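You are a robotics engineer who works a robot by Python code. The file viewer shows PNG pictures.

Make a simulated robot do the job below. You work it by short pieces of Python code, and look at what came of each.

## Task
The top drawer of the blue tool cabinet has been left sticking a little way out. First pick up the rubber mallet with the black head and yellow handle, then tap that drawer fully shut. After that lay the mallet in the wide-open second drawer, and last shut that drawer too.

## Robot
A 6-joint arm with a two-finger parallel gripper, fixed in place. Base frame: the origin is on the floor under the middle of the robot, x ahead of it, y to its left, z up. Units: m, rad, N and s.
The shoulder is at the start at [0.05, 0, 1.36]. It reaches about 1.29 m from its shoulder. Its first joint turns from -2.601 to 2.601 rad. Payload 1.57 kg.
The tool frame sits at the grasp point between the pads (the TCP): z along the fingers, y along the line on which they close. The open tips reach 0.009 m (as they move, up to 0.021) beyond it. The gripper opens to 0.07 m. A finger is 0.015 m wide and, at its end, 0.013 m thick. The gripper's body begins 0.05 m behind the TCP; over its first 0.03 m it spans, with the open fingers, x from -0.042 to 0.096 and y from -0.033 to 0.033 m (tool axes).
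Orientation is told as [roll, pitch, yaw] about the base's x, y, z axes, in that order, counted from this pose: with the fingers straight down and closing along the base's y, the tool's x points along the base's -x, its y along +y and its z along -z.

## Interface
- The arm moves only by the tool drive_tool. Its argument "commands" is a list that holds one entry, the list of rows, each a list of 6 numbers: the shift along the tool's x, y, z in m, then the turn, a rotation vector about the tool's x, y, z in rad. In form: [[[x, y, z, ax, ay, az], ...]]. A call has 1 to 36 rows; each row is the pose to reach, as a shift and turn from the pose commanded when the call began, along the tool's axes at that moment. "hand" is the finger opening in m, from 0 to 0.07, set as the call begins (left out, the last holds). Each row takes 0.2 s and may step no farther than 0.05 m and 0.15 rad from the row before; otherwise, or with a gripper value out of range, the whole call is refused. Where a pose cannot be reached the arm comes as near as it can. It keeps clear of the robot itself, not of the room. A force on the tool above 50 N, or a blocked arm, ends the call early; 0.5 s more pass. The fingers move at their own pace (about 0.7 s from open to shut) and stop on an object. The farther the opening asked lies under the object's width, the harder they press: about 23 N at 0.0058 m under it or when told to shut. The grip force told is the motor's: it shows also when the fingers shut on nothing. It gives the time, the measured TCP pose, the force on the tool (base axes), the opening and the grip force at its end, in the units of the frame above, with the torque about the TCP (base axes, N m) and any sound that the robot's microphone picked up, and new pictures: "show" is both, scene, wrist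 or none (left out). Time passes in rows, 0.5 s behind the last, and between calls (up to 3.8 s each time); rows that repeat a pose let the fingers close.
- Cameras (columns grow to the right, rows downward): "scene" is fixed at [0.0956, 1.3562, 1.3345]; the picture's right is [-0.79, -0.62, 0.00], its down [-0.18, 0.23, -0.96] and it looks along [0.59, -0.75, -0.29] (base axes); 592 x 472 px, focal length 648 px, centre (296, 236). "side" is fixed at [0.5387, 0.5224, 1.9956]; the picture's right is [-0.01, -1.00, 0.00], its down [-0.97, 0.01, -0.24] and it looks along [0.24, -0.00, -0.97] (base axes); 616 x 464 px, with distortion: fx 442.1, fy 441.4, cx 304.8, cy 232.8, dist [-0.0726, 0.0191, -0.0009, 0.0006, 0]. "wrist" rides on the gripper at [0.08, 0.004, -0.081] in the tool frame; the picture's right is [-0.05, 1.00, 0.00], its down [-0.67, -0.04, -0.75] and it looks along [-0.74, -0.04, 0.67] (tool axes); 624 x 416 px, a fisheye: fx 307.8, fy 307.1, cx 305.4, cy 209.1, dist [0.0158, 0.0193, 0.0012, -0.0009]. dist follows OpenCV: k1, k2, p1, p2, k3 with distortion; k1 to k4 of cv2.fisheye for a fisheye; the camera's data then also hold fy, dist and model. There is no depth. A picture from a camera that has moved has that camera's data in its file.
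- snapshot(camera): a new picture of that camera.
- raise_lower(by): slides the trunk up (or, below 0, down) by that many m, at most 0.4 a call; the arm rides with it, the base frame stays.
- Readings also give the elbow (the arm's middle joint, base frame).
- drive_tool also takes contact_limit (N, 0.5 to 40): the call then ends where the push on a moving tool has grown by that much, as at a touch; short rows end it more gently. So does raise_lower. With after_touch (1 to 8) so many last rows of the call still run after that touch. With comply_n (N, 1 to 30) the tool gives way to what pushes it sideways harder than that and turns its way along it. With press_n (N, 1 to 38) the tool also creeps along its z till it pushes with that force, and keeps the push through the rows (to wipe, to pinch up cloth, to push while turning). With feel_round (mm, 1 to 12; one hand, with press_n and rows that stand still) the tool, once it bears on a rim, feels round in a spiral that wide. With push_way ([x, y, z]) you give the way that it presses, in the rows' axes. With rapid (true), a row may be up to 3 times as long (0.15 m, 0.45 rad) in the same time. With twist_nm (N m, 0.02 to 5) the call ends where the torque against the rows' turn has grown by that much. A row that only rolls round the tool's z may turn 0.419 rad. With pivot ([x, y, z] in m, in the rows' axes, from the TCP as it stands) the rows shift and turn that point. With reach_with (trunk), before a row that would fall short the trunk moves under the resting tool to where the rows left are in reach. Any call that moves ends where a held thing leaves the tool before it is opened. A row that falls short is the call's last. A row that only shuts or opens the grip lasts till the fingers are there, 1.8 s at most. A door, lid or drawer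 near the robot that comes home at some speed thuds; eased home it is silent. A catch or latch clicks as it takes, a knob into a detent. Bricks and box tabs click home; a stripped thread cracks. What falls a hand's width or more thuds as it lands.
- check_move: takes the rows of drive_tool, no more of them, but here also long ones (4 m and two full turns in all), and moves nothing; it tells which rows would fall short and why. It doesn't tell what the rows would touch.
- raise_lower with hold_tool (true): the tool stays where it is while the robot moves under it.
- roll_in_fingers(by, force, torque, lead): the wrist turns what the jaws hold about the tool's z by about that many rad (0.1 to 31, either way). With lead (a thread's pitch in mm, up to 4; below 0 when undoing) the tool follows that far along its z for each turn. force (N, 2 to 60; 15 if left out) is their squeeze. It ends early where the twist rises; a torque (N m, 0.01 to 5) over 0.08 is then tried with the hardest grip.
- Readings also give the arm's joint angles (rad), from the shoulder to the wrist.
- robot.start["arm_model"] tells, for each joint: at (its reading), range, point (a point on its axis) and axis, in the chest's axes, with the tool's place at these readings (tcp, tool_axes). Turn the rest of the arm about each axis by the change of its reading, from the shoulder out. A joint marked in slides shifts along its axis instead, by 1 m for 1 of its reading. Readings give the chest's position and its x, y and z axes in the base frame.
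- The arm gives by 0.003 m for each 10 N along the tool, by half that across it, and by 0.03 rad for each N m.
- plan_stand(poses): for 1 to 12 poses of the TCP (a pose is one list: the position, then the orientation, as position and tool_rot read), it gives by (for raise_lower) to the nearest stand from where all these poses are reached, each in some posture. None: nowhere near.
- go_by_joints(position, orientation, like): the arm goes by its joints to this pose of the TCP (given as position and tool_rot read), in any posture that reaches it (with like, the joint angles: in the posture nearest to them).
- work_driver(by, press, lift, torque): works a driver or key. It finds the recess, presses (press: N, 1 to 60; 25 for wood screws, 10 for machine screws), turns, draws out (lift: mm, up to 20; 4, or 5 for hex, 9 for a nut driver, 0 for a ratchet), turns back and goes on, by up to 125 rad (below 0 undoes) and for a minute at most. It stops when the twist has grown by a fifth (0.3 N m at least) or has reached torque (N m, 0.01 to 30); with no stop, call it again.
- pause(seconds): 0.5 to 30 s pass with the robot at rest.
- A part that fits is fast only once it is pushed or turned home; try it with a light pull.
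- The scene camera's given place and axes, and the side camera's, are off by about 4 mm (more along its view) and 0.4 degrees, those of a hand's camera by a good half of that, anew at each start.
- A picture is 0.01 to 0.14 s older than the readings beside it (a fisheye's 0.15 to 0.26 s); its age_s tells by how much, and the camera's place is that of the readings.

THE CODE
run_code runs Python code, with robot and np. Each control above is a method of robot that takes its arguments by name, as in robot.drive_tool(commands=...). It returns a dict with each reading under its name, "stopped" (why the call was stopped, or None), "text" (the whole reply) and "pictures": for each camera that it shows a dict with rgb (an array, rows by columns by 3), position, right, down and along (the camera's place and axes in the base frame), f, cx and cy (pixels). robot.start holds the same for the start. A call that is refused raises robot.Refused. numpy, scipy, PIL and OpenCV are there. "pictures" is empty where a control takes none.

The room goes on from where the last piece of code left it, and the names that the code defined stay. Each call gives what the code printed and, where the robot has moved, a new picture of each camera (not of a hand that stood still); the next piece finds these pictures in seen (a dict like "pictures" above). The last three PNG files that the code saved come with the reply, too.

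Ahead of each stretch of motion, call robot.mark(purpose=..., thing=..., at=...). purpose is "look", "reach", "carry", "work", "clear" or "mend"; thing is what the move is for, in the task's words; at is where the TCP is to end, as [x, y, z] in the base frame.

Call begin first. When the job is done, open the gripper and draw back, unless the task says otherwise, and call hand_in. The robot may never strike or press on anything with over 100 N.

Request:
begin()

```text
The code runs in /workdir/runs/start0.
clock: 0.0
position: [0.1938, 0.6453, 1.173]
tool_rot: [-0.001, 0.001, 0.001]
wrist_force: [0.0, -0.8, -0.1]
ft_torque: [0.02, 0.0, -0.01]
width: 0.0697
grasp_force: 0.1
joint angles: [-1.351, 0.0, 0.091, 0.091, 0.0, -1.571, 1.351]
elbow: [0.1747, 0.5524, 1.3636]
trunk travel left (down, up): [-0.855, 0.115]
chest position: [-0.0007, -0.0001, 1.3599]
chest axes: [[1.0, 0.0, 0.0002], [0.0, 1.0, -0.0001], [-0.0002, 0.0001, 1.0]]
at 0 s; pictures: scene, wrist, side
```

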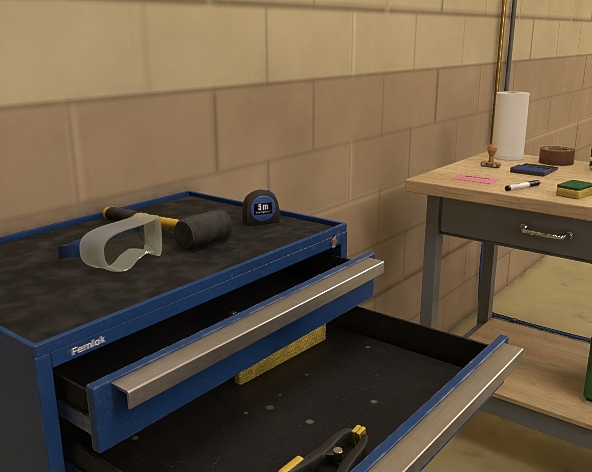

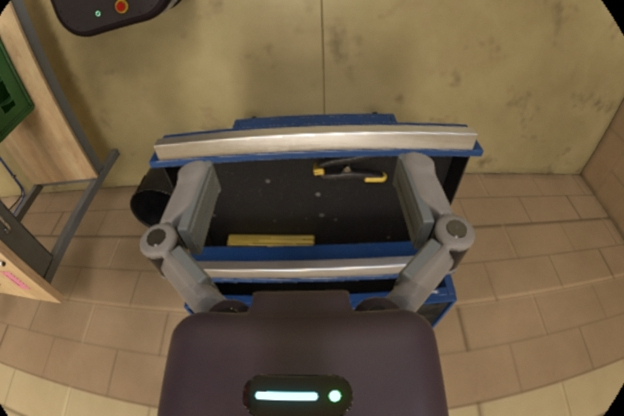

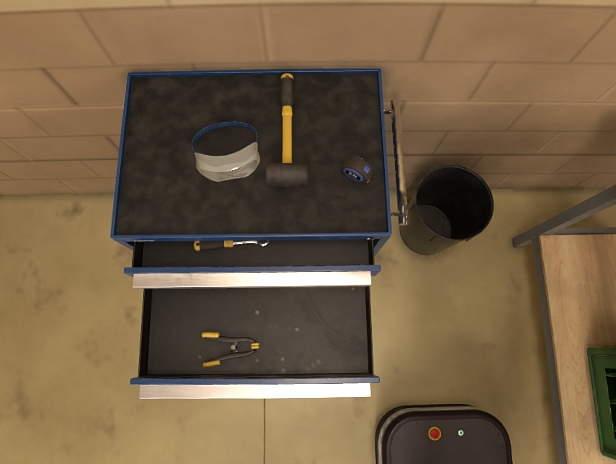

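```python
import numpy as np, cv2, json
from PIL import Image
S=robot.start
for k,v in S.items():
    if k!='pictures': print(k, v)
for n,p in S['pictures'].items():
    print(n,{k:v for k,v in p.items() if k!='rgb'})
    im=Image.fromarray(p['rgb']); im.resize((im.width*2,im.height*2),Image.LANCZOS).save(f'{n}0.png')
```

```text
stopped None
text clock: 0.0
position: [0.1938, 0.6453, 1.173]
tool_rot: [-0.001, 0.001, 0.001]
wrist_force: [0.0, -0.8, -0.1]
ft_torque: [0.02, 0.0, -0.01]
width: 0.0697
grasp_force: 0.1
joint angles: [-1.351, 0.0, 0.091, 0.091, 0.0, -1.571, 1.351]
elbow: [0.1747, 0.5524, 1.3636]
trunk travel left (down, up): [-0.855, 0.115]
chest position: [-0.0007, -0.0001, 1.3599]
chest axes: [[1.0, 0.0, 0.0002], [0.0, 1.0, -0.0001], [-0.0002, 0.0001, 1.0]]
clock 0.0
position [0.1938, 0.6453, 1.173]
tool_rot [-0.001, 0.001, 0.001]
wrist_force [0.0, -0.8, -0.1]
ft_torque [0.02, 0.0, -0.01]
width 0.0697
grasp_force 0.1
joint angles [-1.351, 0.0, 0.091, 0.091, 0.0, -1.571, 1.351]
elbow [0.1747, 0.5524, 1.3636]
trunk travel left (down, up) [-0.855, 0.115]
chest position [-0.0007, -0.0001, 1.3599]
chest axes [[1.0, 0.0, 0.0002], [0.0, 1.0, -0.0001], [-0.0002, 0.0001, 1.0]]
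arm_model {'at': [-1.35019, 0.00017, 0.09111, 0.09111, 0.0, -1.5708, 1.35019], 'range': [[-2.56563, 2.56563], [0.0, 0.0], [0.0, 0.31416], [0.0, 0.31416], [-2.86234, 2.86234], [-2.00713, 2.00713], [-3.00197, 3.00197]], 'point': [[0.0502, -0.0001, -0.1099], [0.0503, -0.0001, 0.0001], [0.149, 0.4401, 0.0002], [0.1733, 0.5485, 0.0002], [0.1733, 0.5485, 0.0002], [0.1952, 0.6461, 0.0002], [0.1952, 0.6461, -0.0648]], 'axis': [[-0.0002, 0.0001, -1.0], [0.0, 0.0, 0.0], [0.2188, 0.9758, 0.0], [0.2188, 0.9758, 0.0], [0.2188, 0.9758, 0.0], [0.9758, -0.2188, -0.0001], [-0.0001, 0.0001, -1.0]], 'slides': [False, False, True, True, False, False, False], 'tcp': [0.1951, 0.6461, -0.1859], 'tool_axes': [[-1.0, 0.0, 0.0001], [0.0001, 1.0, 0.0001], [-0.0001, 0.0001, -1.0]]}
scene {'position': array([0.0956, 1.3562, 1.3345]), 'right': array([-0.788 , -0.6157,  0.    ]), 'down': array([-0.1813,  0.232 , -0.9557]), 'along': array([ 0.5884, -0.753 , -0.2944]), 'f': 648.4, 'cx': 296.0, 'cy': 236.0, 'age_s': 0.111}
wrist {'position': array([0.1154, 0.6505, 1.254 ]), 'right': array([5.460e-02, 9.985e-01, 3.000e-04]), 'down': array([ 0.6671, -0.0367,  0.7441]), 'along': array([ 0.7429, -0.0405, -0.6681]), 'f': 307.8, 'cx': 305.4, 'cy': 209.1, 'fy': 307.1, 'dist': array([ 0.0158,  0.0193,  0.0012, -0.0009]), 'model': 'fisheye', 'age_s': 0.186}
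side {'position': array([0.5387, 0.5224, 1.9956]), 'right': array([-0.0075, -1.    ,  0.    ]), 'down': array([-0.9696,  0.0073, -0.2445]), 'along': array([ 0.2445, -0.0018, -0.9697]), 'f': 442.1, 'cx': 304.8, 'cy': 232.8, 'fy': 441.4, 'dist': array([-0.0726,  0.0191, -0.0009,  0.0006,  0.    ]), 'model': 'radial', 'age_s': 0.113}
at 0 s; pictures: scene0.png, wrist0.png, side0.png
```

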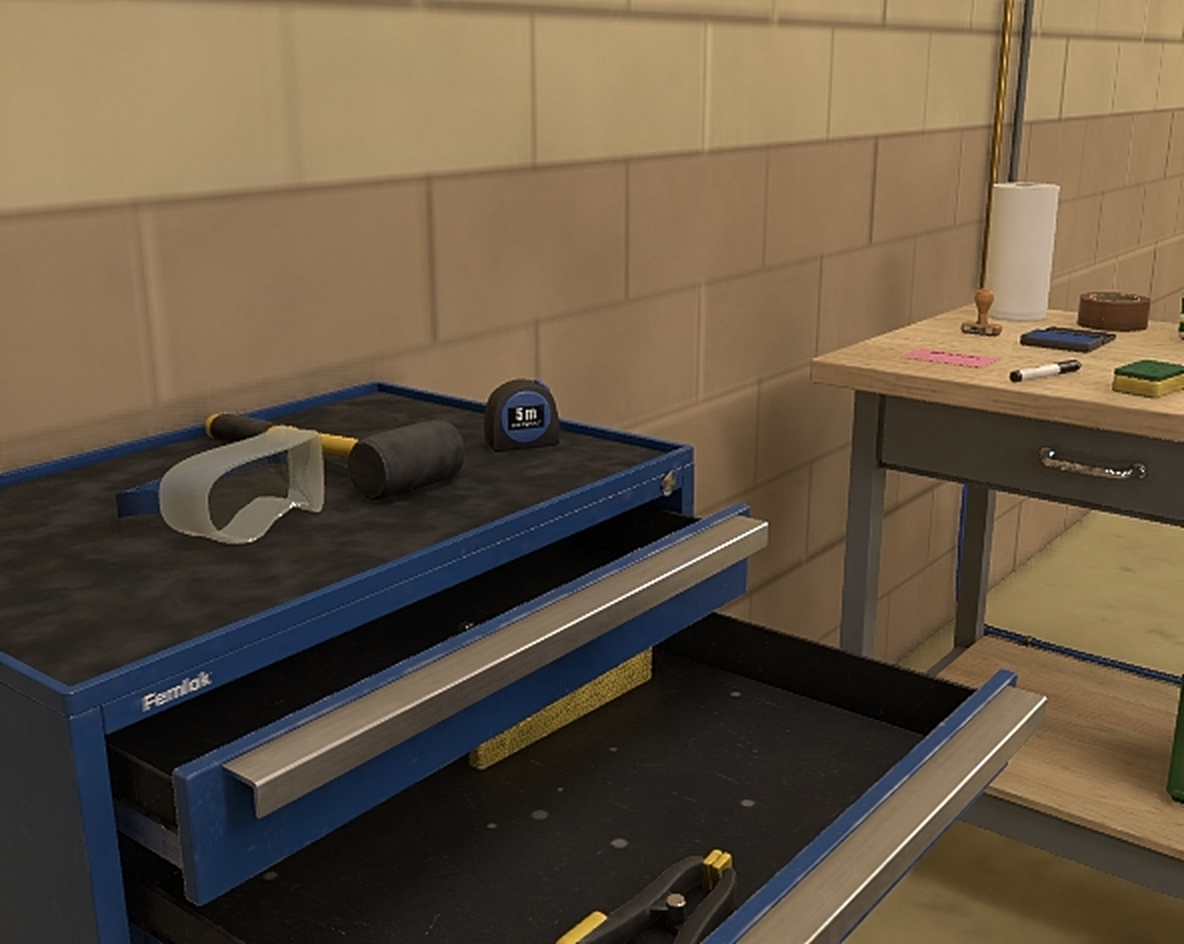

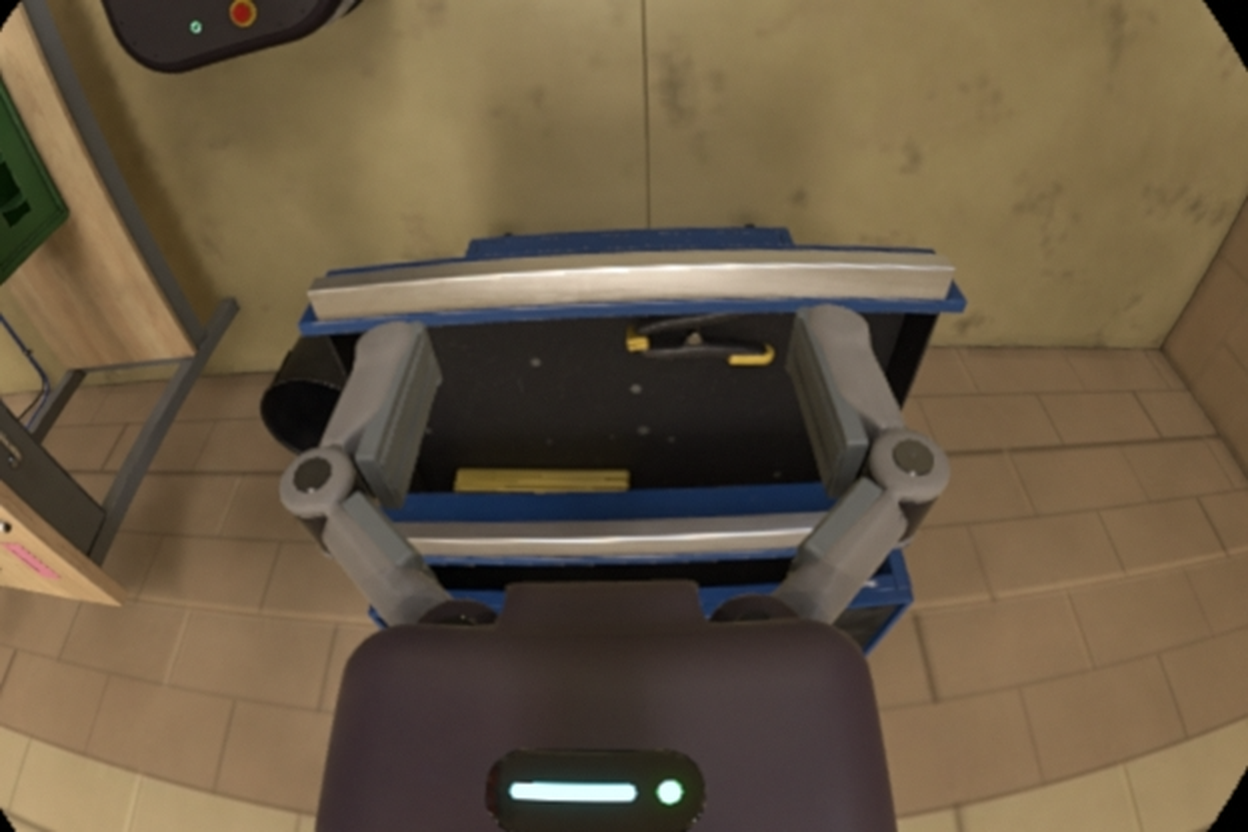

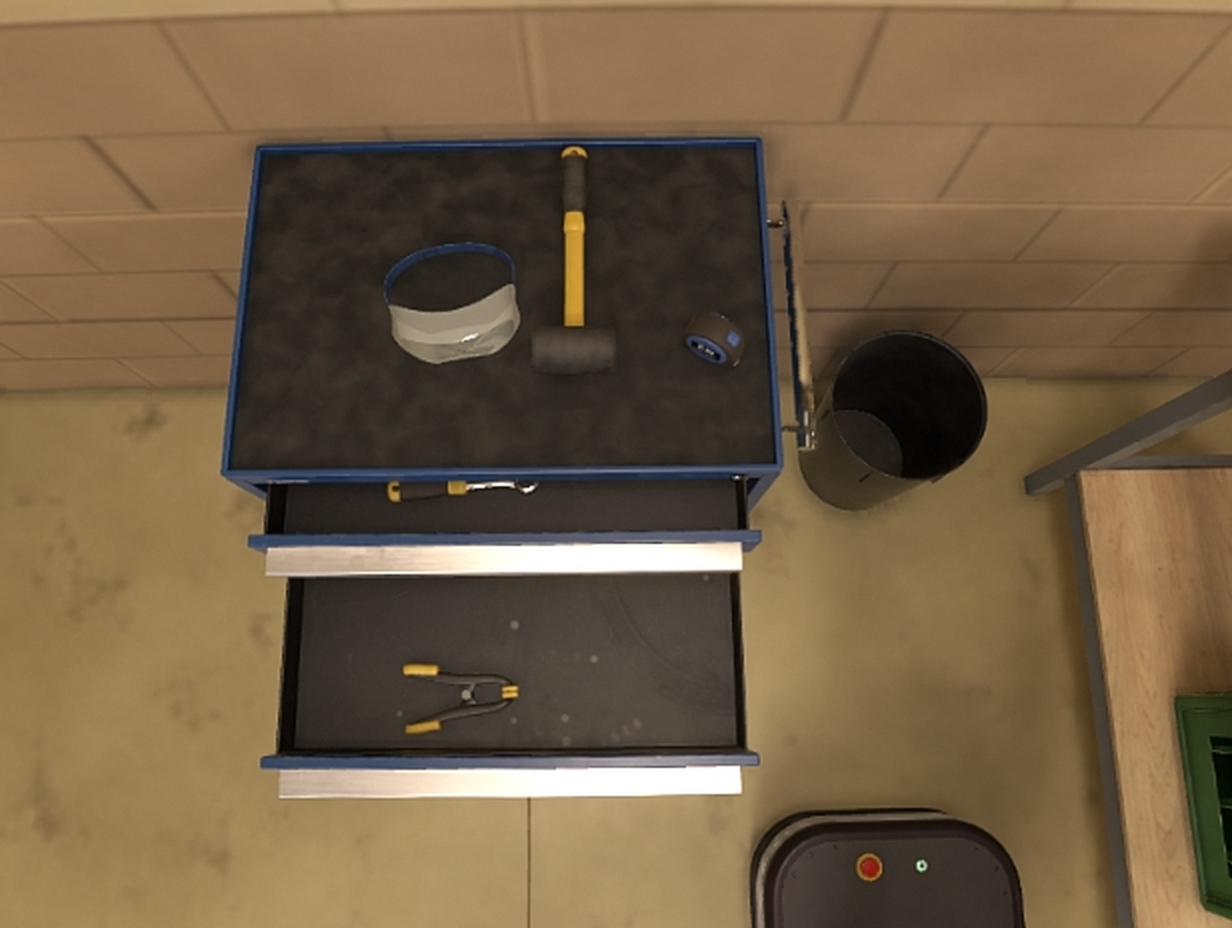

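```python
P0=S['pictures']
def crop(p,x0,y0,x1,y1,s,name,grid=10,gam=0.7):
    rgb=p['rgb'] if isinstance(p,dict) else p
    a=(255*(rgb[y0:y1,x0:x1]/255.)**gam).astype(np.uint8)
    a=cv2.resize(a,None,fx=s,fy=s,interpolation=cv2.INTER_CUBIC)
    a=np.ascontiguousarray(a)
    for x in range((x0+grid-1)//grid*grid,x1,grid):
        X=int((x-x0+0.5)*s); cv2.line(a,(X,0),(X,8),(255,0,0),1)
        if x%(2*grid)==0: cv2.putText(a,str(x),(X-12,20),0,0.4,(255,255,0),1)
    for y in range((y0+grid-1)//grid*grid,y1,grid):
        Y=int((y-y0+0.5)*s); cv2.line(a,(0,Y),(8,Y),(255,0,0),1)
        if y%(2*grid)==0: cv2.putText(a,str(y),(10,Y+4),0,0.4,(255,255,0),1)
    Image.fromarray(a).save(name)
def ray(p,u,v):
    # u,v pixel coords (pixel index = centre)
    fx=p['f']; fy=p.get('fy',fx)
    K=np.array([[fx,0,p['cx']],[0,fy,p['cy']],[0,0,1.]])
    pt=np.array([[[u,v]]],float)
    m=p.get('model')
    if m=='fisheye': xy=cv2.fisheye.undistortPoints(pt,K,np.array(p['dist'],float))[0,0]
    elif m: xy=cv2.undistortPoints(pt,K,np.array(p['dist'],float))[0,0]
    else: xy=np.array([(u-p['cx'])/fx,(v-p['cy'])/fy])
    d=xy[0]*np.array(p['right'])+xy[1]*np.array(p['down'])+np.array(p['along'])
    return np.array(p['position'],float),d/np.linalg.norm(d)
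def proj(p,X):
    X=np.atleast_2d(np.array(X,float))-np.array(p['position'])
    c=np.stack([X@p['right'],X@p['down'],X@p['along']],1)
    fx=p['f']; fy=p.get('fy',fx)
    K=np.array([[fx,0,p['cx']],[0,fy,p['cy']],[0,0,1.]])
    m=p.get('model')
    if m=='fisheye':
        r=np.hypot(c[:,0],c[:,1]); th=np.arctan2(r,c[:,2]); k=p['dist']
        td=th*(1+k[0]*th**2+k[1]*th**4+k[2]*th**6+k[3]*th**8)
        return np.stack([fx*td*c[:,0]/r+p['cx'],fy*td*c[:,1]/r+p['cy']],1)
    if m: return cv2.projectPoints(c,np.zeros(3),np.zeros(3),K,np.array(p['dist'],float))[0][:,0]
    return np.stack([fx*c[:,0]/c[:,2]+p['cx'],fy*c[:,1]/c[:,2]+p['cy']],1)
def tri(*obs):
    A=np.zeros((3,3));b=np.zeros(3);R=[]
    for p,u,v in obs:
        o,d=ray(p,u,v); M=np.eye(3)-np.outer(d,d); A+=M;b+=M@o;R.append((o,M))
    X=np.linalg.solve(A,b)
    return X.round(4),[round(float(np.linalg.norm(M@(X-o))),4) for o,M in R]
def atz(p,u,v,z):
    o,d=ray(p,u,v); return (o+d*(z-o[2])/d[2]).round(4)
def atx(p,u,v,x):
    o,d=ray(p,u,v); return (o+d*(x-o[0])/d[0]).round(4)
crop(P0['scene'],40,170,300,290,5,'a.png')
crop(P0['side'],180,55,400,255,5,'b.png')
crop(P0['scene'],0,220,400,472,3,'c.png')
```

```text
at 0 s; pictures: a.png, b.png, c.png
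```

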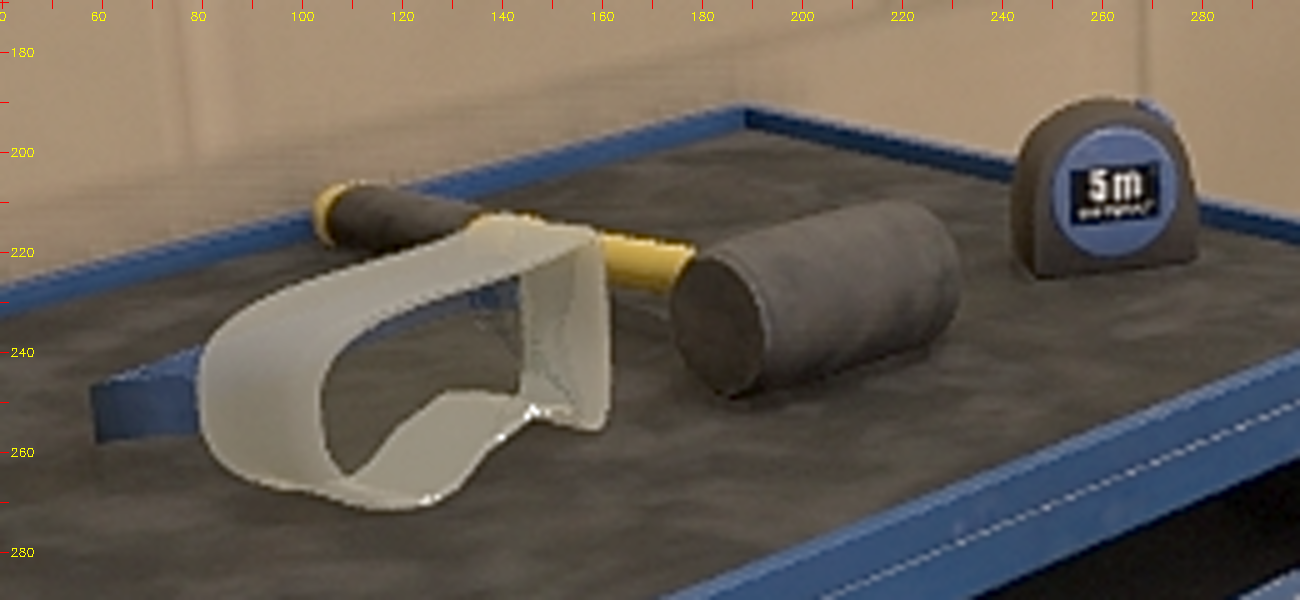

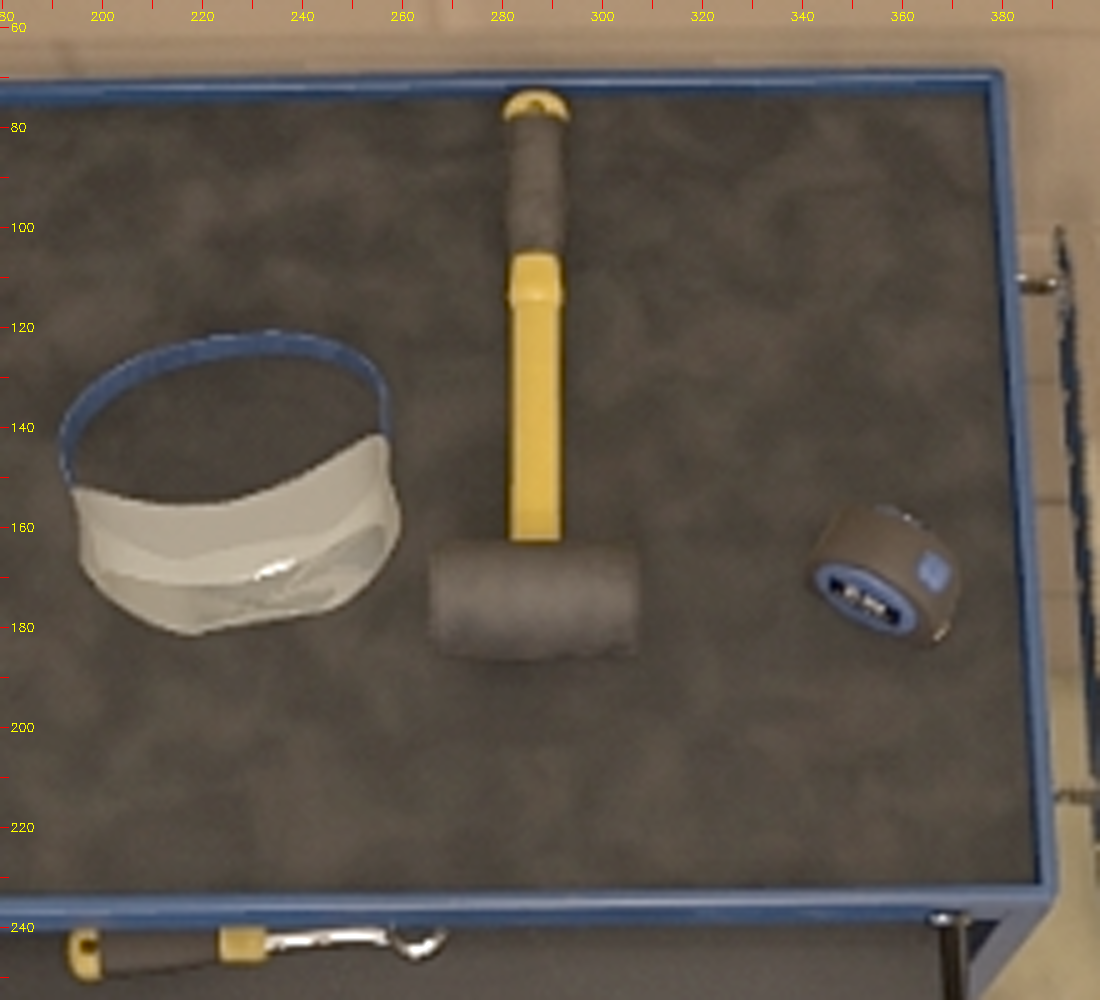

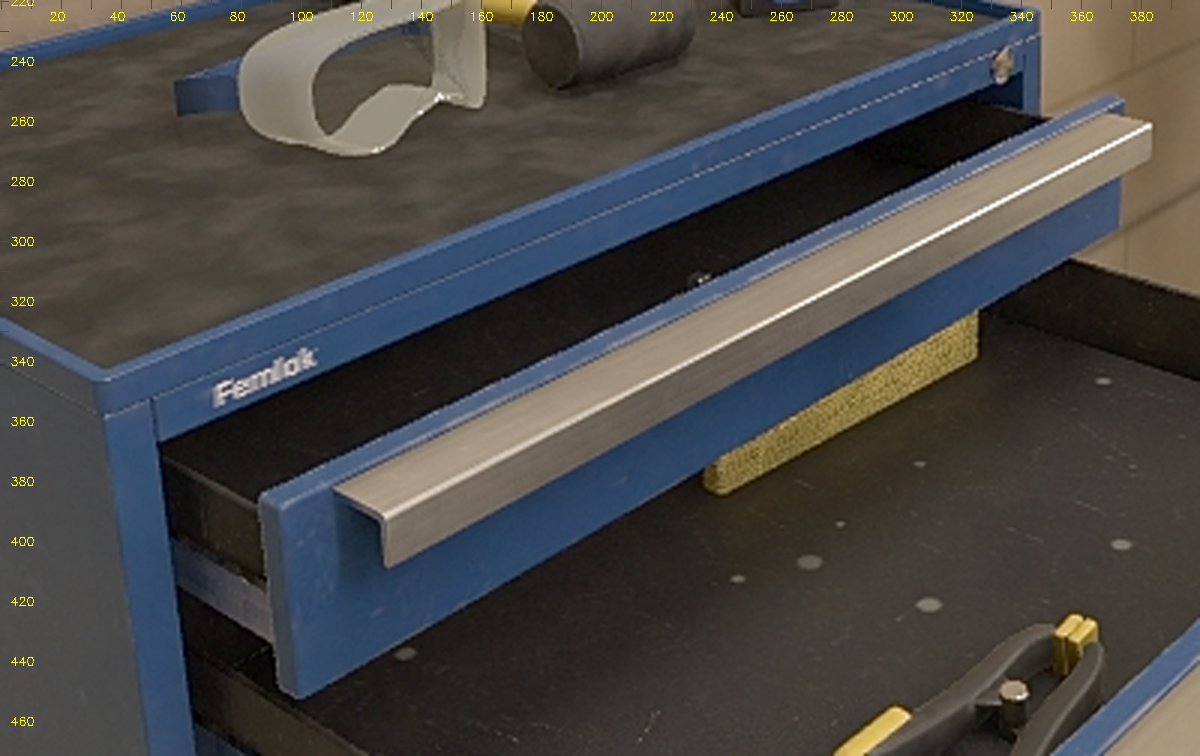

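```python
crop(P0['side'],100,220,400,410,4,'a.png')
crop(P0['wrist'],130,100,500,330,3,'b.png')
crop(P0['scene'],290,210,540,472,4,'c.png')
```

```text
at 0 s; pictures: a.png, b.png, c.png
```

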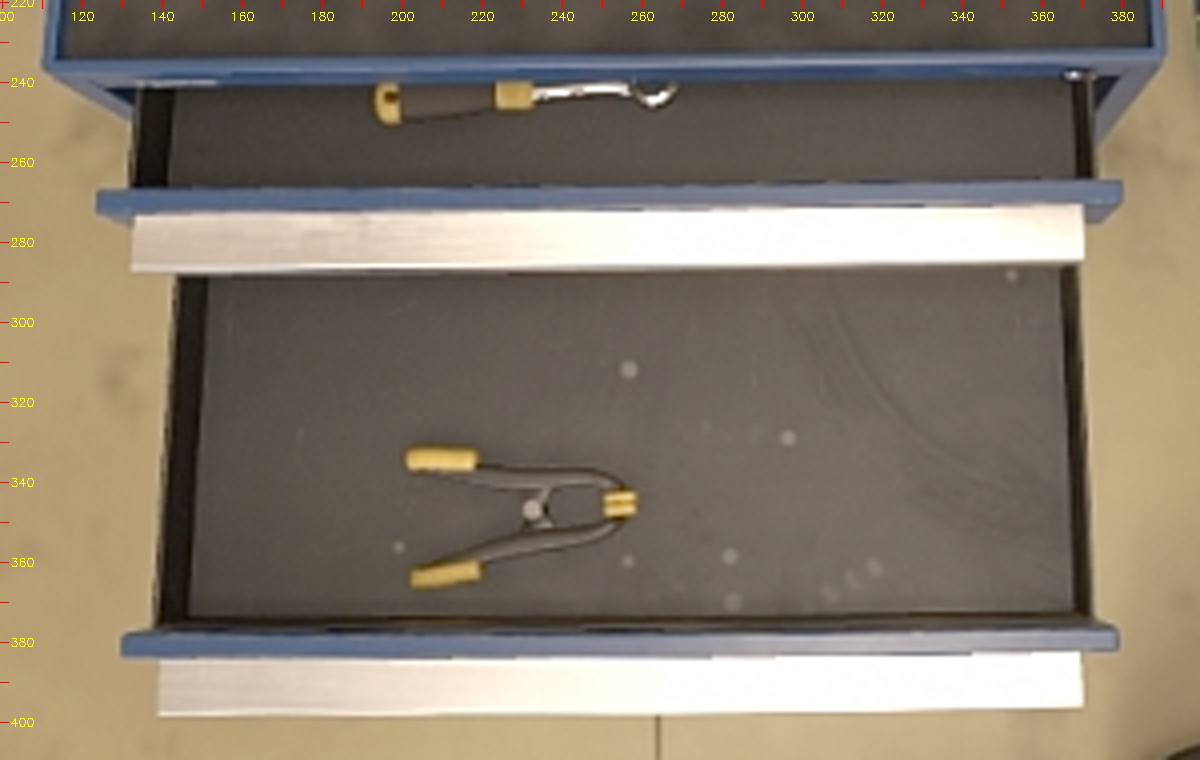

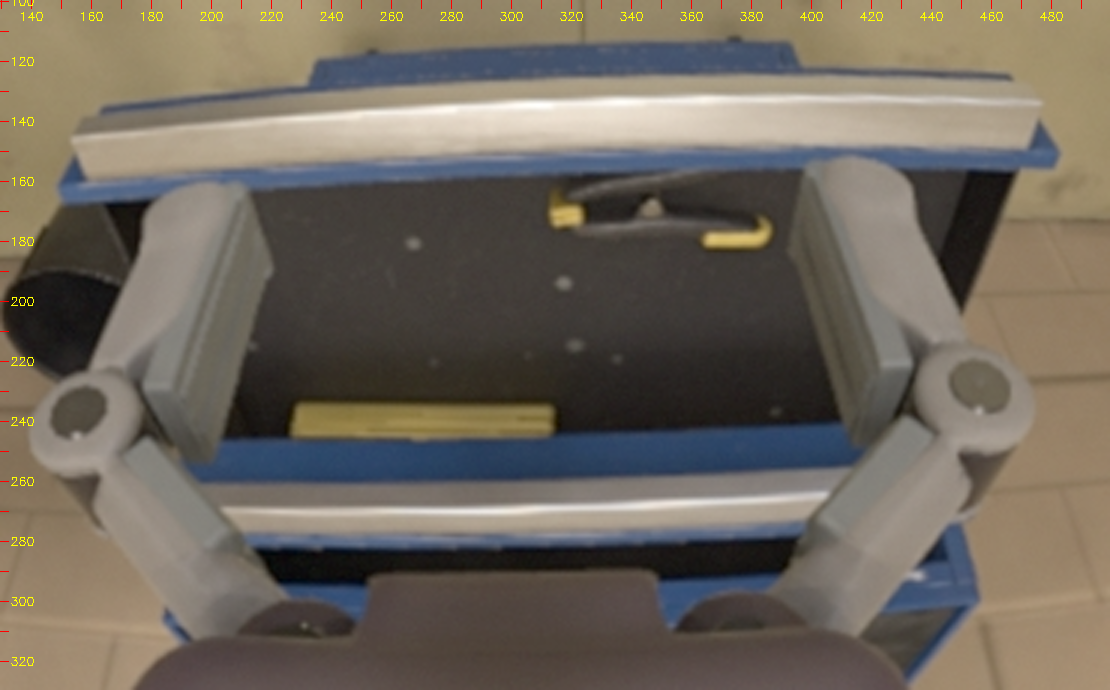

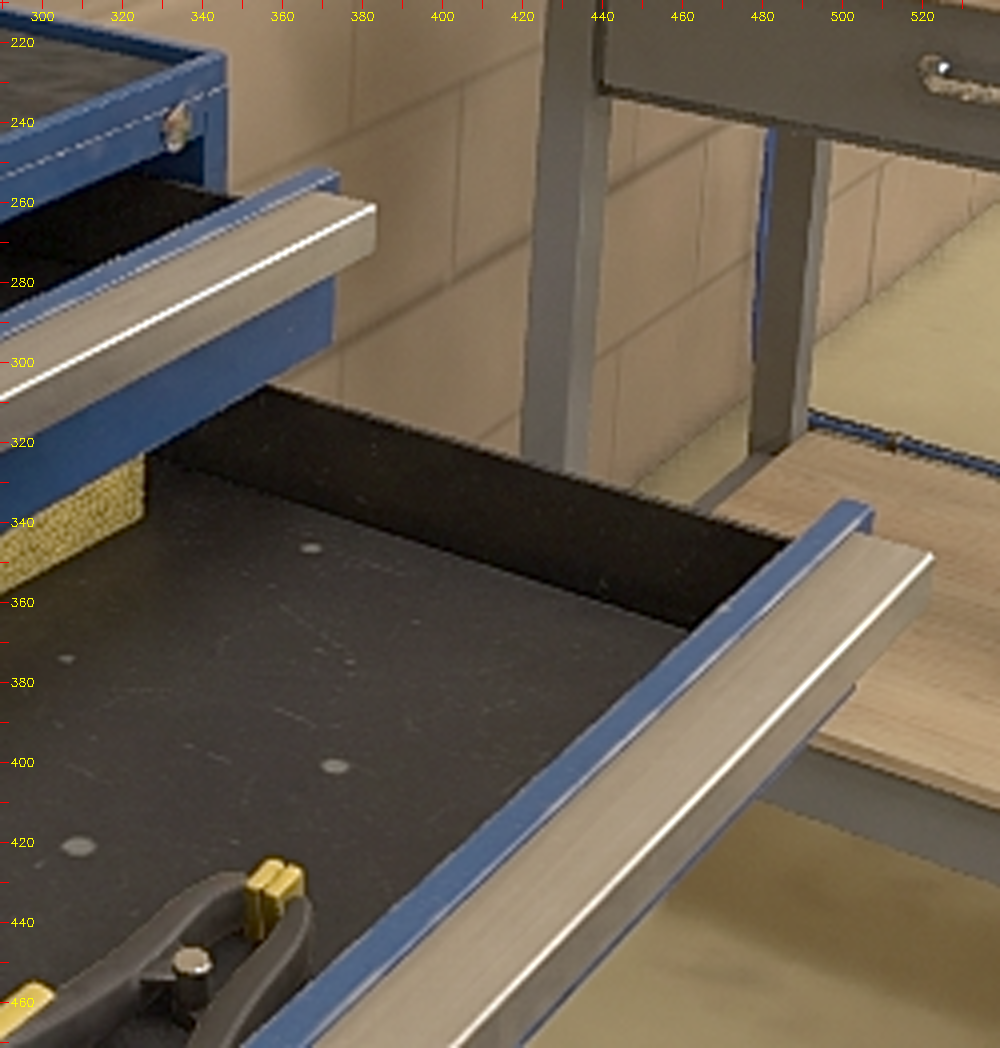

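```python
sc,sd,wr=P0['scene'],P0['side'],P0['wrist']
T={
'cab front-left top':[(sc,34.5,347),(sd,110.5,236)],
'cab front-right top':[(sc,346,224),(sd,390.5,233)],
'cab back-right top':[(sc,188,190.7),(sd,380,69)],
'd1 front top left':[(sc,91,385.5),(sd,123.7,271)],
'd1 front top right':[(sc,374,254),(sd,380,269.5)],
'd1 handle left outer top':[(sc,127.5,392),(sd,132.3,287)],
'd1 handle right outer top':[(sc,383,261.5),(sd,370.3,284.5)],
'd2 handle right outer top':[(sc,522.5,348.5),(sd,370,396),(wr,153.5,146)],
'd2 handle left outer top':[(sd,139,398.3),(wr,476.5,134)],
'd2 front top right':[(sc,507.5,337),(sd,379,381),(wr,150,162)],
'd2 front top left':[(sd,129.7,383.5),(wr,482,151)],
'spot1':[(sc,309.3,421),(sd,256.6,311.8),(wr,317.4,194)],
'spot2':[(sc,373.2,401),(sd,296.5,328.8),(wr,267.4,180.7)],
'spot3':[(sc,367,346.3),(sd,352.3,288)],
'clamp pin':[(sc,337.5,449.5),(sd,232.3,347),(wr,347,169)],
'clamp tip':[(sc,361,425.5),(sd,258.3,345.3),(wr,313.5,172)],
'head left face c':[(sc,183.3,235),(sd,265.5,174.5)],
'handle end':[(sc,106,212),(sd,286.7,75)],
'handle at head':[(sc,178,223.5),(sd,286.5,164)],
'sponge bottom left':[(sc,239,384),(wr,314.5,234.5)],
'sponge bottom right':[(sc,325.5,339),(wr,228,234.5)],
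'lock':[(sc,334,241.5),(sd,368,238)],
}
for k,v in T.items(): print(k,*tri(*v))
```

```text
cab front-left top [0.7908 0.9887 0.9721] [0.0019, 0.0019]
cab front-right top [0.7894 0.3137 0.9757] [0.005, 0.005]
cab back-right top [1.2391 0.3174 0.98  ] [0.0017, 0.0017]
d1 front top left [0.7123 0.9651 0.9357] [0.0001, 0.0001]
d1 front top right [0.7085 0.3361 0.9349] [0.0048, 0.0048]
d1 handle left outer top [0.6735 0.9423 0.9304] [0.0002, 0.0002]
d1 handle right outer top [0.6727 0.3615 0.9343] [0.0042, 0.0042]
d2 handle right outer top [0.4021 0.3591 0.8347] [0.0056, 0.0059, 0.0044]
d2 handle left outer top [0.4031 0.9424 0.8296] [0.0013, 0.0013]
d2 front top right [0.4377 0.3353 0.8353] [0.0067, 0.0064, 0.0052]
d2 front top left [0.4397 0.9671 0.8318] [0.0023, 0.0023]
spot1 [0.6219 0.6518 0.759 ] [0.0035, 0.0049, 0.0045]
spot2 [0.574  0.542  0.7592] [0.0041, 0.0054, 0.0047]
spot3 [0.6852 0.387  0.7664] [0.0041, 0.0041]
clamp pin [0.527  0.7134 0.7837] [0.0031, 0.0045, 0.0039]
clamp tip [0.5316 0.6446 0.7841] [0.0031, 0.0037, 0.004]
head left face c [0.9341 0.6126 0.9976] [0.0026, 0.0026]
handle end [1.2217 0.5645 0.9817] [0.0006, 0.0006]
handle at head [0.9726 0.5715 0.9985] [0.0119, 0.0119]
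sponge bottom left [0.7769 0.6387 0.7601] [0.006, 0.006]
sponge bottom right [0.7641 0.403  0.7594] [0.0043, 0.0043]
lock [0.7829 0.3645 0.9529] [0.0051, 0.0051]
at 0 s; pictures: none, as the robot has not moved
```

```python
from scipy.spatial.transform import Rotation as Rot
R0=np.diag([-1.,1,-1])
def Rof(rpy): return Rot.from_euler('xyz',rpy).as_matrix()@R0
def rpyof(R): return Rot.from_matrix(R@R0.T).as_euler('xyz')
def rel(p0,Ra,p,Rb):
    return list(Ra.T@(np.array(p)-p0))+list(Rot.from_matrix(Ra.T@Rb).as_rotvec())
p0=np.array(S['position']);Ra=Rof(S['tool_rot'])
for tgt in ([0.19,0.645,1.15],[0.19,0.645,1.12],[0.19,0.645,1.05],[0.95,0.56,1.173],[0.99,0.56,1.173],[1.0,0.56,1.173],[0.99,0.56,0.995]):
    r=robot.check_move(commands=[[rel(p0,Ra,tgt,Rof([0,0,0]))]])
    print(tgt,r['text'])
print(robot.plan_stand(poses=[[0.99,0.56,0.995,0,0,0]])['text'])
print(robot.plan_stand(poses=[[0.99,0.56,0.995,0,0,0],[0.99,0.56,1.05,0,0,0]])['text'])
```

```text
[0.19, 0.645, 1.15] would fall short: row 1 (row 1: the arm can't take that pose from this posture; short by 0.023 m and 0.0 rad; no clear posture reaches the last pose from here; with reach_with the robot looks for a place from which the rows are in reach)
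[0.19, 0.645, 1.12] would fall short: row 1 (row 1: the arm can't take that pose from this posture; short by 0.053 m and 0.0 rad; no clear posture reaches the last pose from here; with reach_with the robot looks for a place from which the rows are in reach)
[0.19, 0.645, 1.05] would fall short: row 1 (row 1: the arm can't take that pose from this posture; short by 0.123 m and 0.0 rad; no clear posture reaches the last pose from here; with reach_with the robot looks for a place from which the rows are in reach)
[0.95, 0.56, 1.173] would fall short: row 1 (row 1: the arm can't take that pose from this posture; short by 0.107 m and 0.0 rad; another posture of the arm reaches the last pose; with reach_with the robot looks for a place from which the rows are in reach)
[0.99, 0.56, 1.173] would fall short: row 1 (row 1: the arm can't take that pose from this posture; short by 0.095 m and 0.0 rad; another posture of the arm reaches the last pose; with reach_with the robot looks for a place from which the rows are in reach)
[1.0, 0.56, 1.173] would fall short: row 1 (row 1: the arm can't take that pose from this posture; short by 0.155 m and 0.0 rad; no clear posture reaches the last pose from here; with reach_with the robot looks for a place from which the rows are in reach)
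[0.99, 0.56, 0.995] would fall short: row 1 (row 1: the arm can't take that pose from this posture; short by 0.809 m and 0.0 rad; no clear posture reaches the last pose from here; with reach_with the robot looks for a place from which the rows are in reach)
by: None
by: None
at 0 s; pictures: scene, wrist, side
```

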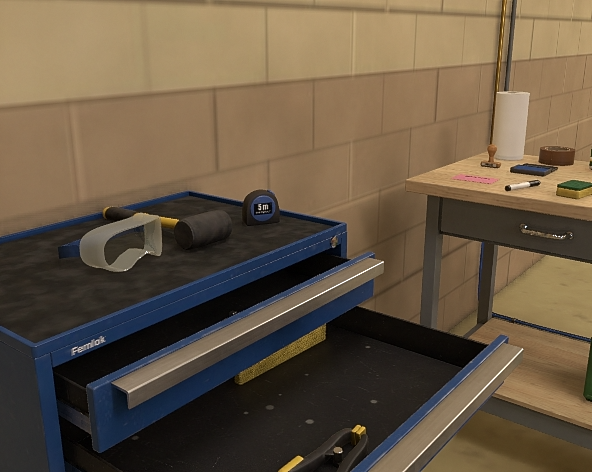

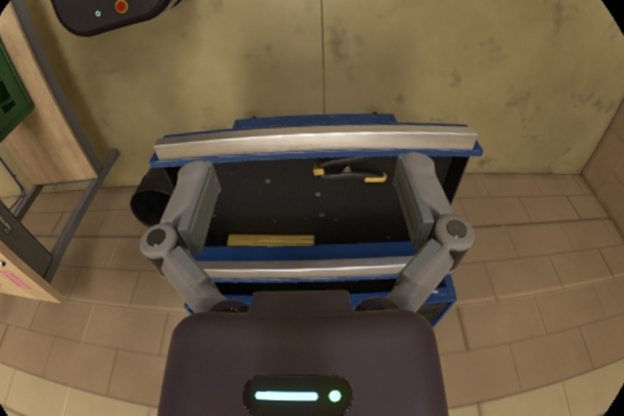

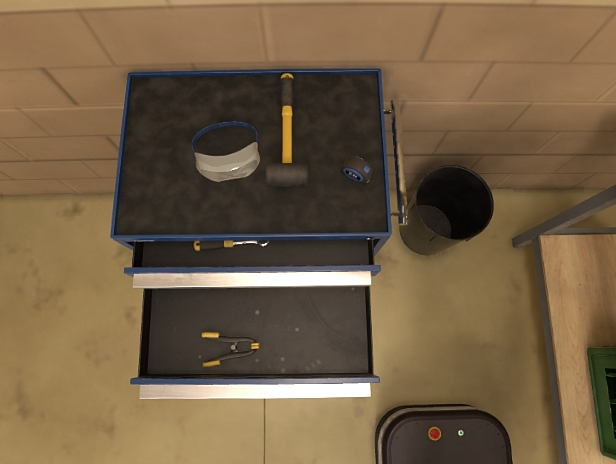

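```python
def line(pa,Ra_,pb,Rb_,n):
    rv=Rot.from_matrix(Ra_.T@Rb_).as_rotvec()
    return [(np.array(pa)+(np.array(pb)-pa)*t, Ra_@Rot.from_rotvec(rv*t).as_matrix()) for t in np.arange(1,n+1)/n]
for tgt in ([0.9,0.56,1.173],[0.95,0.56,1.173],[0.98,0.56,1.173],[0.99,0.56,1.173],[1.0,0.56,1.173]):
    rows=[rel(p0,Ra,p,R) for p,R in line(p0,Ra,tgt,Ra,20)]
    r=robot.check_move(commands=[rows])
    print(tgt,r['text'])
for x in (0.9,0.95,0.97,0.98,0.99,1.0,1.02):
    for pit in (0,-0.1,-0.2,-0.4,-0.6):
        print(x,pit,robot.plan_stand(poses=[[x,0.56,0.995,0,pit,0]])['text'])
```

```text
[0.9, 0.56, 1.173] would fall short: row 16, 17, 18 (row 16: the arm can't take that pose from this posture; short by 0.024 m and 0.0 rad; another posture of the arm reaches the last pose; with reach_with the robot looks for a place from which the rows are in reach)
[0.95, 0.56, 1.173] would fall short: row 16, 17, 18 (row 16: the arm can't take that pose from this posture; short by 0.02 m and 0.0 rad; another posture of the arm reaches the last pose; with reach_with the robot looks for a place from which the rows are in reach)
[0.98, 0.56, 1.173] would fall short: row 16, 17, 18, 19 (row 16: the arm can't take that pose from this posture; short by 0.03 m and 0.0 rad; another posture of the arm reaches the last pose; with reach_with the robot looks for a place from which the rows are in reach)
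[0.99, 0.56, 1.173] would fall short: row 16, 17, 18, 19 (row 16: the arm can't take that pose from this posture; short by 0.031 m and 0.0 rad; another posture of the arm reaches the last pose; with reach_with the robot looks for a place from which the rows are in reach)
[1.0, 0.56, 1.173] would fall short: row 16, 17, 18, 19 (row 16: the arm can't take that pose from this posture; short by 0.031 m and 0.0 rad; no clear posture reaches the last pose from here; with reach_with the robot looks for a place from which the rows are in reach)
0.9 0 by: None
0.9 -0.1 by: None
0.9 -0.2 by: None
0.9 -0.4 by: None
0.9 -0.6 by: None
0.95 0 by: None
0.95 -0.1 by: None
0.95 -0.2 by: None
0.95 -0.4 by: None
0.95 -0.6 by: None
0.97 0 by: None
0.97 -0.1 by: None
0.97 -0.2 by: None
0.97 -0.4 by: None
0.97 -0.6 by: None
0.98 0 by: None
0.98 -0.1 by: None
0.98 -0.2 by: None
0.98 -0.4 by: None
0.98 -0.6 by: None
0.99 0 by: None
0.99 -0.1 by: None
0.99 -0.2 by: None
0.99 -0.4 by: None
0.99 -0.6 by: None
1.0 0 by: None
1.0 -0.1 by: None
1.0 -0.2 by: None
1.0 -0.4 by: None
1.0 -0.6 by: None
1.02 0 by: None
1.02 -0.1 by: None
1.02 -0.2 by: None
1.02 -0.4 by: None
1.02 -0.6 by: None
at 0 s; pictures: scene, wrist, side
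```

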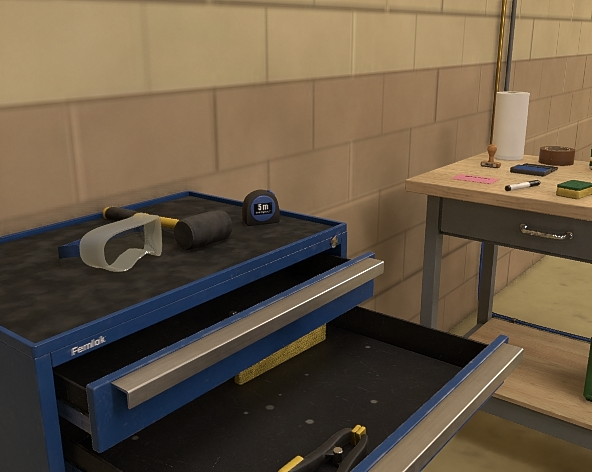

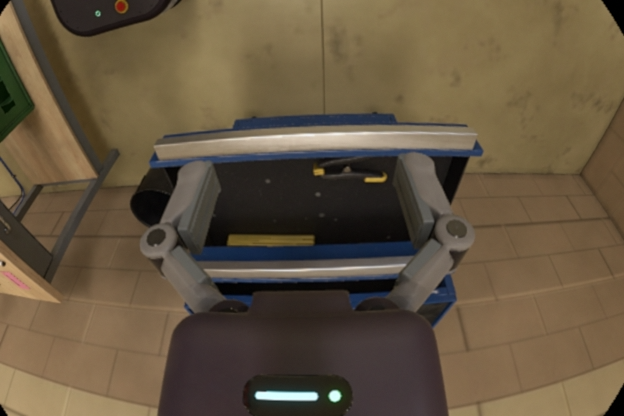

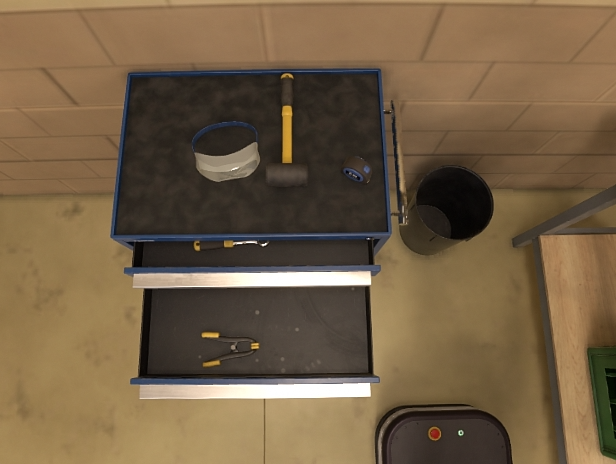

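```python
Ra=R0.copy()
for tgt in ([0.9,0.56,1.173],[0.98,0.56,1.173],[0.99,0.56,1.173],[1.0,0.56,1.173],[1.01,0.56,1.173]):
    rows=[rel(p0,Ra,p,R) for p,R in line(p0,Ra,tgt,Ra,20)]
    r=robot.check_move(commands=[rows])
    print(tgt,r['text'])
for dz in (0.0003,0.0006,0.001,0.002,0.003,0.005,0.01,-0.0003,-0.0006,-0.001,-0.002,-0.003,-0.005,-0.01):
    print(dz,robot.check_move(commands=[[[-0.03,0,dz,0,0,0]]])['text'])
for z in (1.173,1.174,1.124,1.074,1.024,0.974):
    print(z,robot.plan_stand(poses=[[0.9,0.56,z,0,0,0]])['text'])
```

```text
[0.9, 0.56, 1.173] every row is in reach
[0.98, 0.56, 1.173] would fall short: row 16 (row 16: the arm can't take that pose from this posture; short by 0.01 m and 0.0 rad; another posture of the arm reaches the last pose; with reach_with the robot looks for a place from which the rows are in reach)
[0.99, 0.56, 1.173] would fall short: row 16 (row 16: the arm can't take that pose from this posture; short by 0.011 m and 0.0 rad; another posture of the arm reaches the last pose; with reach_with the robot looks for a place from which the rows are in reach)
[1.0, 0.56, 1.173] would fall short: row 16 (row 16: the arm can't take that pose from this posture; short by 0.011 m and 0.0 rad; no clear posture reaches the last pose from here; with reach_with the robot looks for a place from which the rows are in reach)
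[1.01, 0.56, 1.173] would fall short: row 16 (row 16: the arm can't take that pose from this posture; short by 0.011 m and 0.0 rad; no clear posture reaches the last pose from here; with reach_with the robot looks for a place from which the rows are in reach)
0.0003 every row is in reach
0.0006 every row is in reach
0.001 every row is in reach
0.002 every row is in reach
0.003 would fall short: row 1 (row 1: the arm can't take that pose from this posture; short by 0.01 m and 0.0 rad; no clear posture reaches the last pose from here; with reach_with the robot looks for a place from which the rows are in reach)
0.005 would fall short: row 1 (row 1: the arm can't take that pose from this posture; short by 0.02 m and 0.0 rad; no clear posture reaches the last pose from here; with reach_with the robot looks for a place from which the rows are in reach)
0.01 would fall short: row 1 (row 1: the arm can't take that pose from this posture; short by 0.028 m and 0.0 rad; no clear posture reaches the last pose from here; with reach_with the robot looks for a place from which the rows are in reach)
-0.0003 every row is in reach
-0.0006 every row is in reach
-0.001 every row is in reach
-0.002 every row is in reach
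-0.003 would fall short: row 1 (row 1: the arm can't take that pose from this posture; short by 0.011 m and 0.0 rad; no clear posture reaches the last pose from here; with reach_with the robot looks for a place from which the rows are in reach)
-0.005 would fall short: row 1 (row 1: the arm can't take that pose from this posture; short by 0.021 m and 0.0 rad; no clear posture reaches the last pose from here; it does with the tool turned by [-0.262, 0.0, 0.0] rad about the base axes; with reach_with the robot looks for a place from which the rows are in reach)
-0.01 would fall short: row 1 (row 1: the arm can't take that pose from this posture; short by 0.028 m and 0.0 rad; no clear posture reaches the last pose from here; with reach_with the robot looks for a place from which the rows are in reach)
1.173 by: 0.0
1.174 by: 0.0
1.124 by: None
1.074 by: -0.1
1.024 by: None
0.974 by: -0.2
at 0 s; pictures: scene, wrist, side
```

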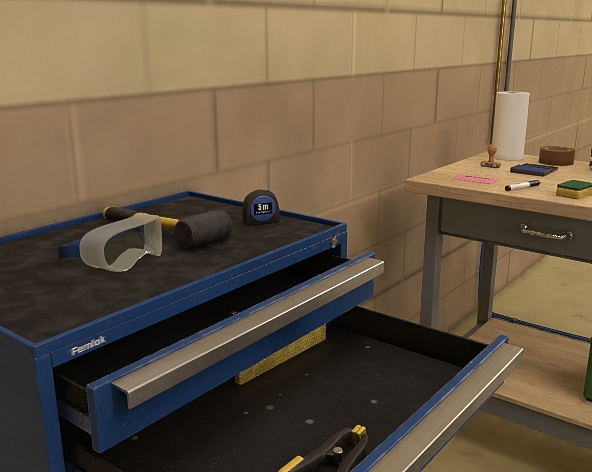

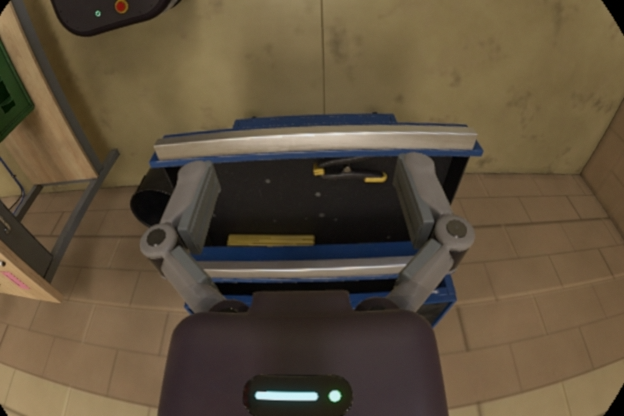

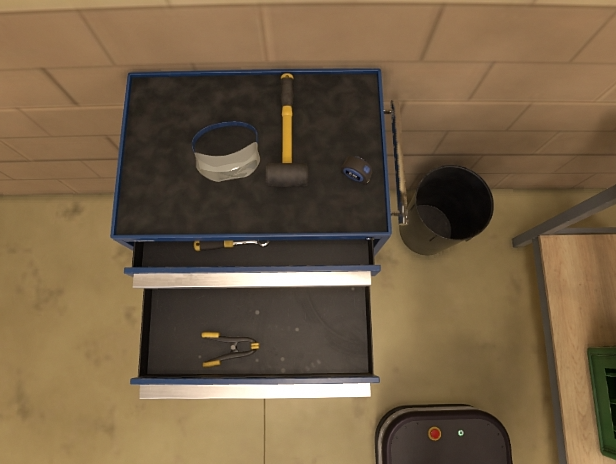

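```python
for dz in (-0.003,-0.002,-0.001,0,0.001,0.002,0.003):
  for n in (20,30):
    rows=[rel(p0,Ra,p,R) for p,R in line(p0,Ra,[0.985,0.56,1.173+dz],Ra,n)]
    r=robot.check_move(commands=[rows])
    print(dz,n,r['text'][:130])
print(r.keys())
```

```text
-0.003 20 every row is in reach
-0.003 30 every row is in reach
-0.002 20 every row is in reach
-0.002 30 every row is in reach
-0.001 20 every row is in reach
-0.001 30 every row is in reach
0 20 would fall short: row 16 (row 16: the arm can't take that pose from this posture; short by 0.01 m and 0.0 rad; another posture of 
0 30 every row is in reach
0.001 20 would fall short: row 16, 17, 18, 19 (row 16: the arm can't take that pose from this posture; short by 0.031 m and 0.0 rad; anothe
0.001 30 would fall short: row 25, 26, 30 (row 25: the arm can't take that pose from this posture; short by 0.009 m and 0.0 rad; another po
0.002 20 would fall short: row 14, 15, 16, 17, 18, 19, 20 (row 14: the arm can't take that pose from this posture; short by 0.029 m and 0.0
0.002 30 would fall short: row 16, 17, 18, 19, 21, 24, 25, 26, 27, 29, 30 (row 16: the arm can't take that pose from this posture; short by
0.003 20 would fall short: row 13, 14, 15, 16, 17, 18, 19, 20 (row 13: the arm can't take that pose from this posture; short by 0.01 m and 
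0.003 30 would fall short: row 14, 15, 16, 17, 18, 19, 20, 21, 22, 23, 24, 25, 26, 27, 28, 29, 30 (row 14: the arm can't take that pose fro
dict_keys(['stopped', 'text', 'would fall short', 'pictures'])
at 0 s; pictures: scene, wrist, side
```

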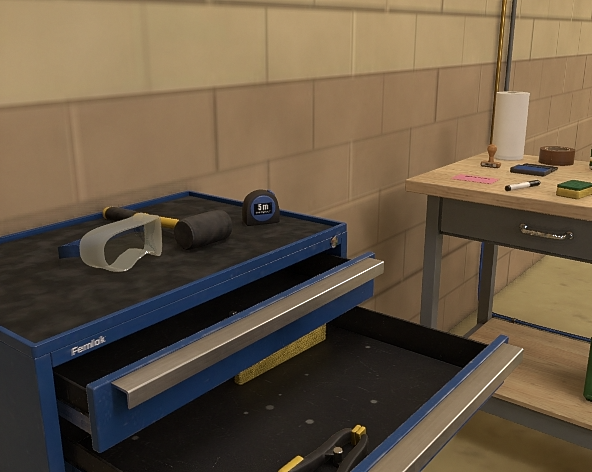

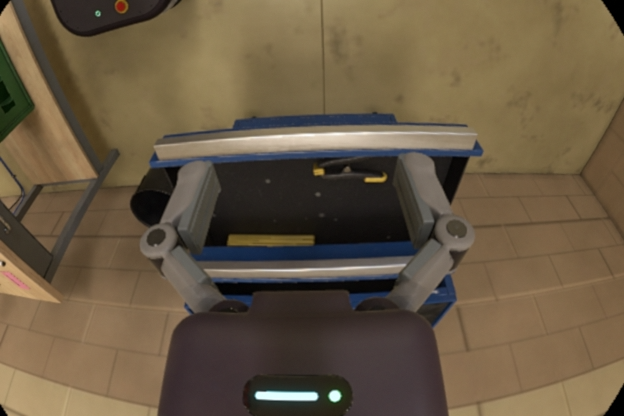

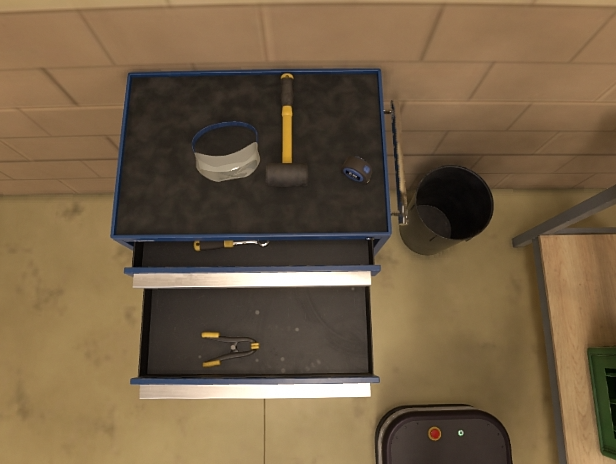

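```python
for nm,u,v,z in [('head TL',265.5,163.5,0.998),('head TR',307.3,163,0.998),('head BL',265.5,186,0.998),('head BR',307,185.5,0.998),('shaft L',281.5,150,0.995),('shaft R',291.6,150,0.995),('shaft L',281.7,120,0.99),('shaft R',291.6,120,0.99),('grip start',286.5,105.5,0.995),('end',286.7,73,0.985),('goggle R',259.5,158,1.02),('goggle R',257,142,1.03),('tape L',341.5,167,1.0)]:
    print(nm,atz(sd,u,v,z))
print('goggle top right', tri((sc,158,215.5),(sd,259,157)))
# finger geometry in tool frame
Rm=Rof(S['tool_rot'])
for nm,u,v in [('knuckle outL',139,243),('knuckle outR',474.5,235),('pinL',156,236),('pinR',456,228),('pad tip L',211,162),('pad tip R',402,157),('pad base L',184,232),('pad base R',426,227)]:
    o,d=ray(wr,u,v); o=Rm.T@(o-p0); d=Rm.T@d
    print(nm,(o+d*(0.0075-o[0])/d[0]).round(4))
```

```text
head TL [0.9647 0.6147 0.998 ]
head TR [0.9652 0.5132 0.998 ]
head BL [0.9067 0.6138 0.998 ]
head BR [0.9071 0.5144 0.998 ]
shaft L [1.0014 0.5762 0.995 ]
shaft R [1.0012 0.5514 0.995 ]
shaft L [1.0861 0.5766 0.99  ]
shaft R [1.0859 0.5516 0.99  ]
grip start [1.1242 0.5644 0.995 ]
end [1.2261 0.5648 0.985 ]
goggle R [0.9696 0.6272 1.02  ]
goggle R [1.0066 0.633  1.03  ]
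tape L [0.9533 0.4306 1.    ]
goggle top right (array([0.9707, 0.6296, 1.0292]), [0.0031, 0.0031])
knuckle outL [ 0.0075 -0.0524 -0.0292]
knuckle outR [ 0.0075  0.0529 -0.0305]
pinL [ 0.0075 -0.0468 -0.0264]
pinR [ 0.0075  0.0474 -0.0274]
pad tip L [ 0.0075 -0.0352  0.0092]
pad tip R [0.0075 0.0375 0.0071]
pad base L [ 0.0075 -0.0369 -0.025 ]
pad base R [ 0.0075  0.0376 -0.0263]
at 0 s; pictures: none, as the robot has not moved
```

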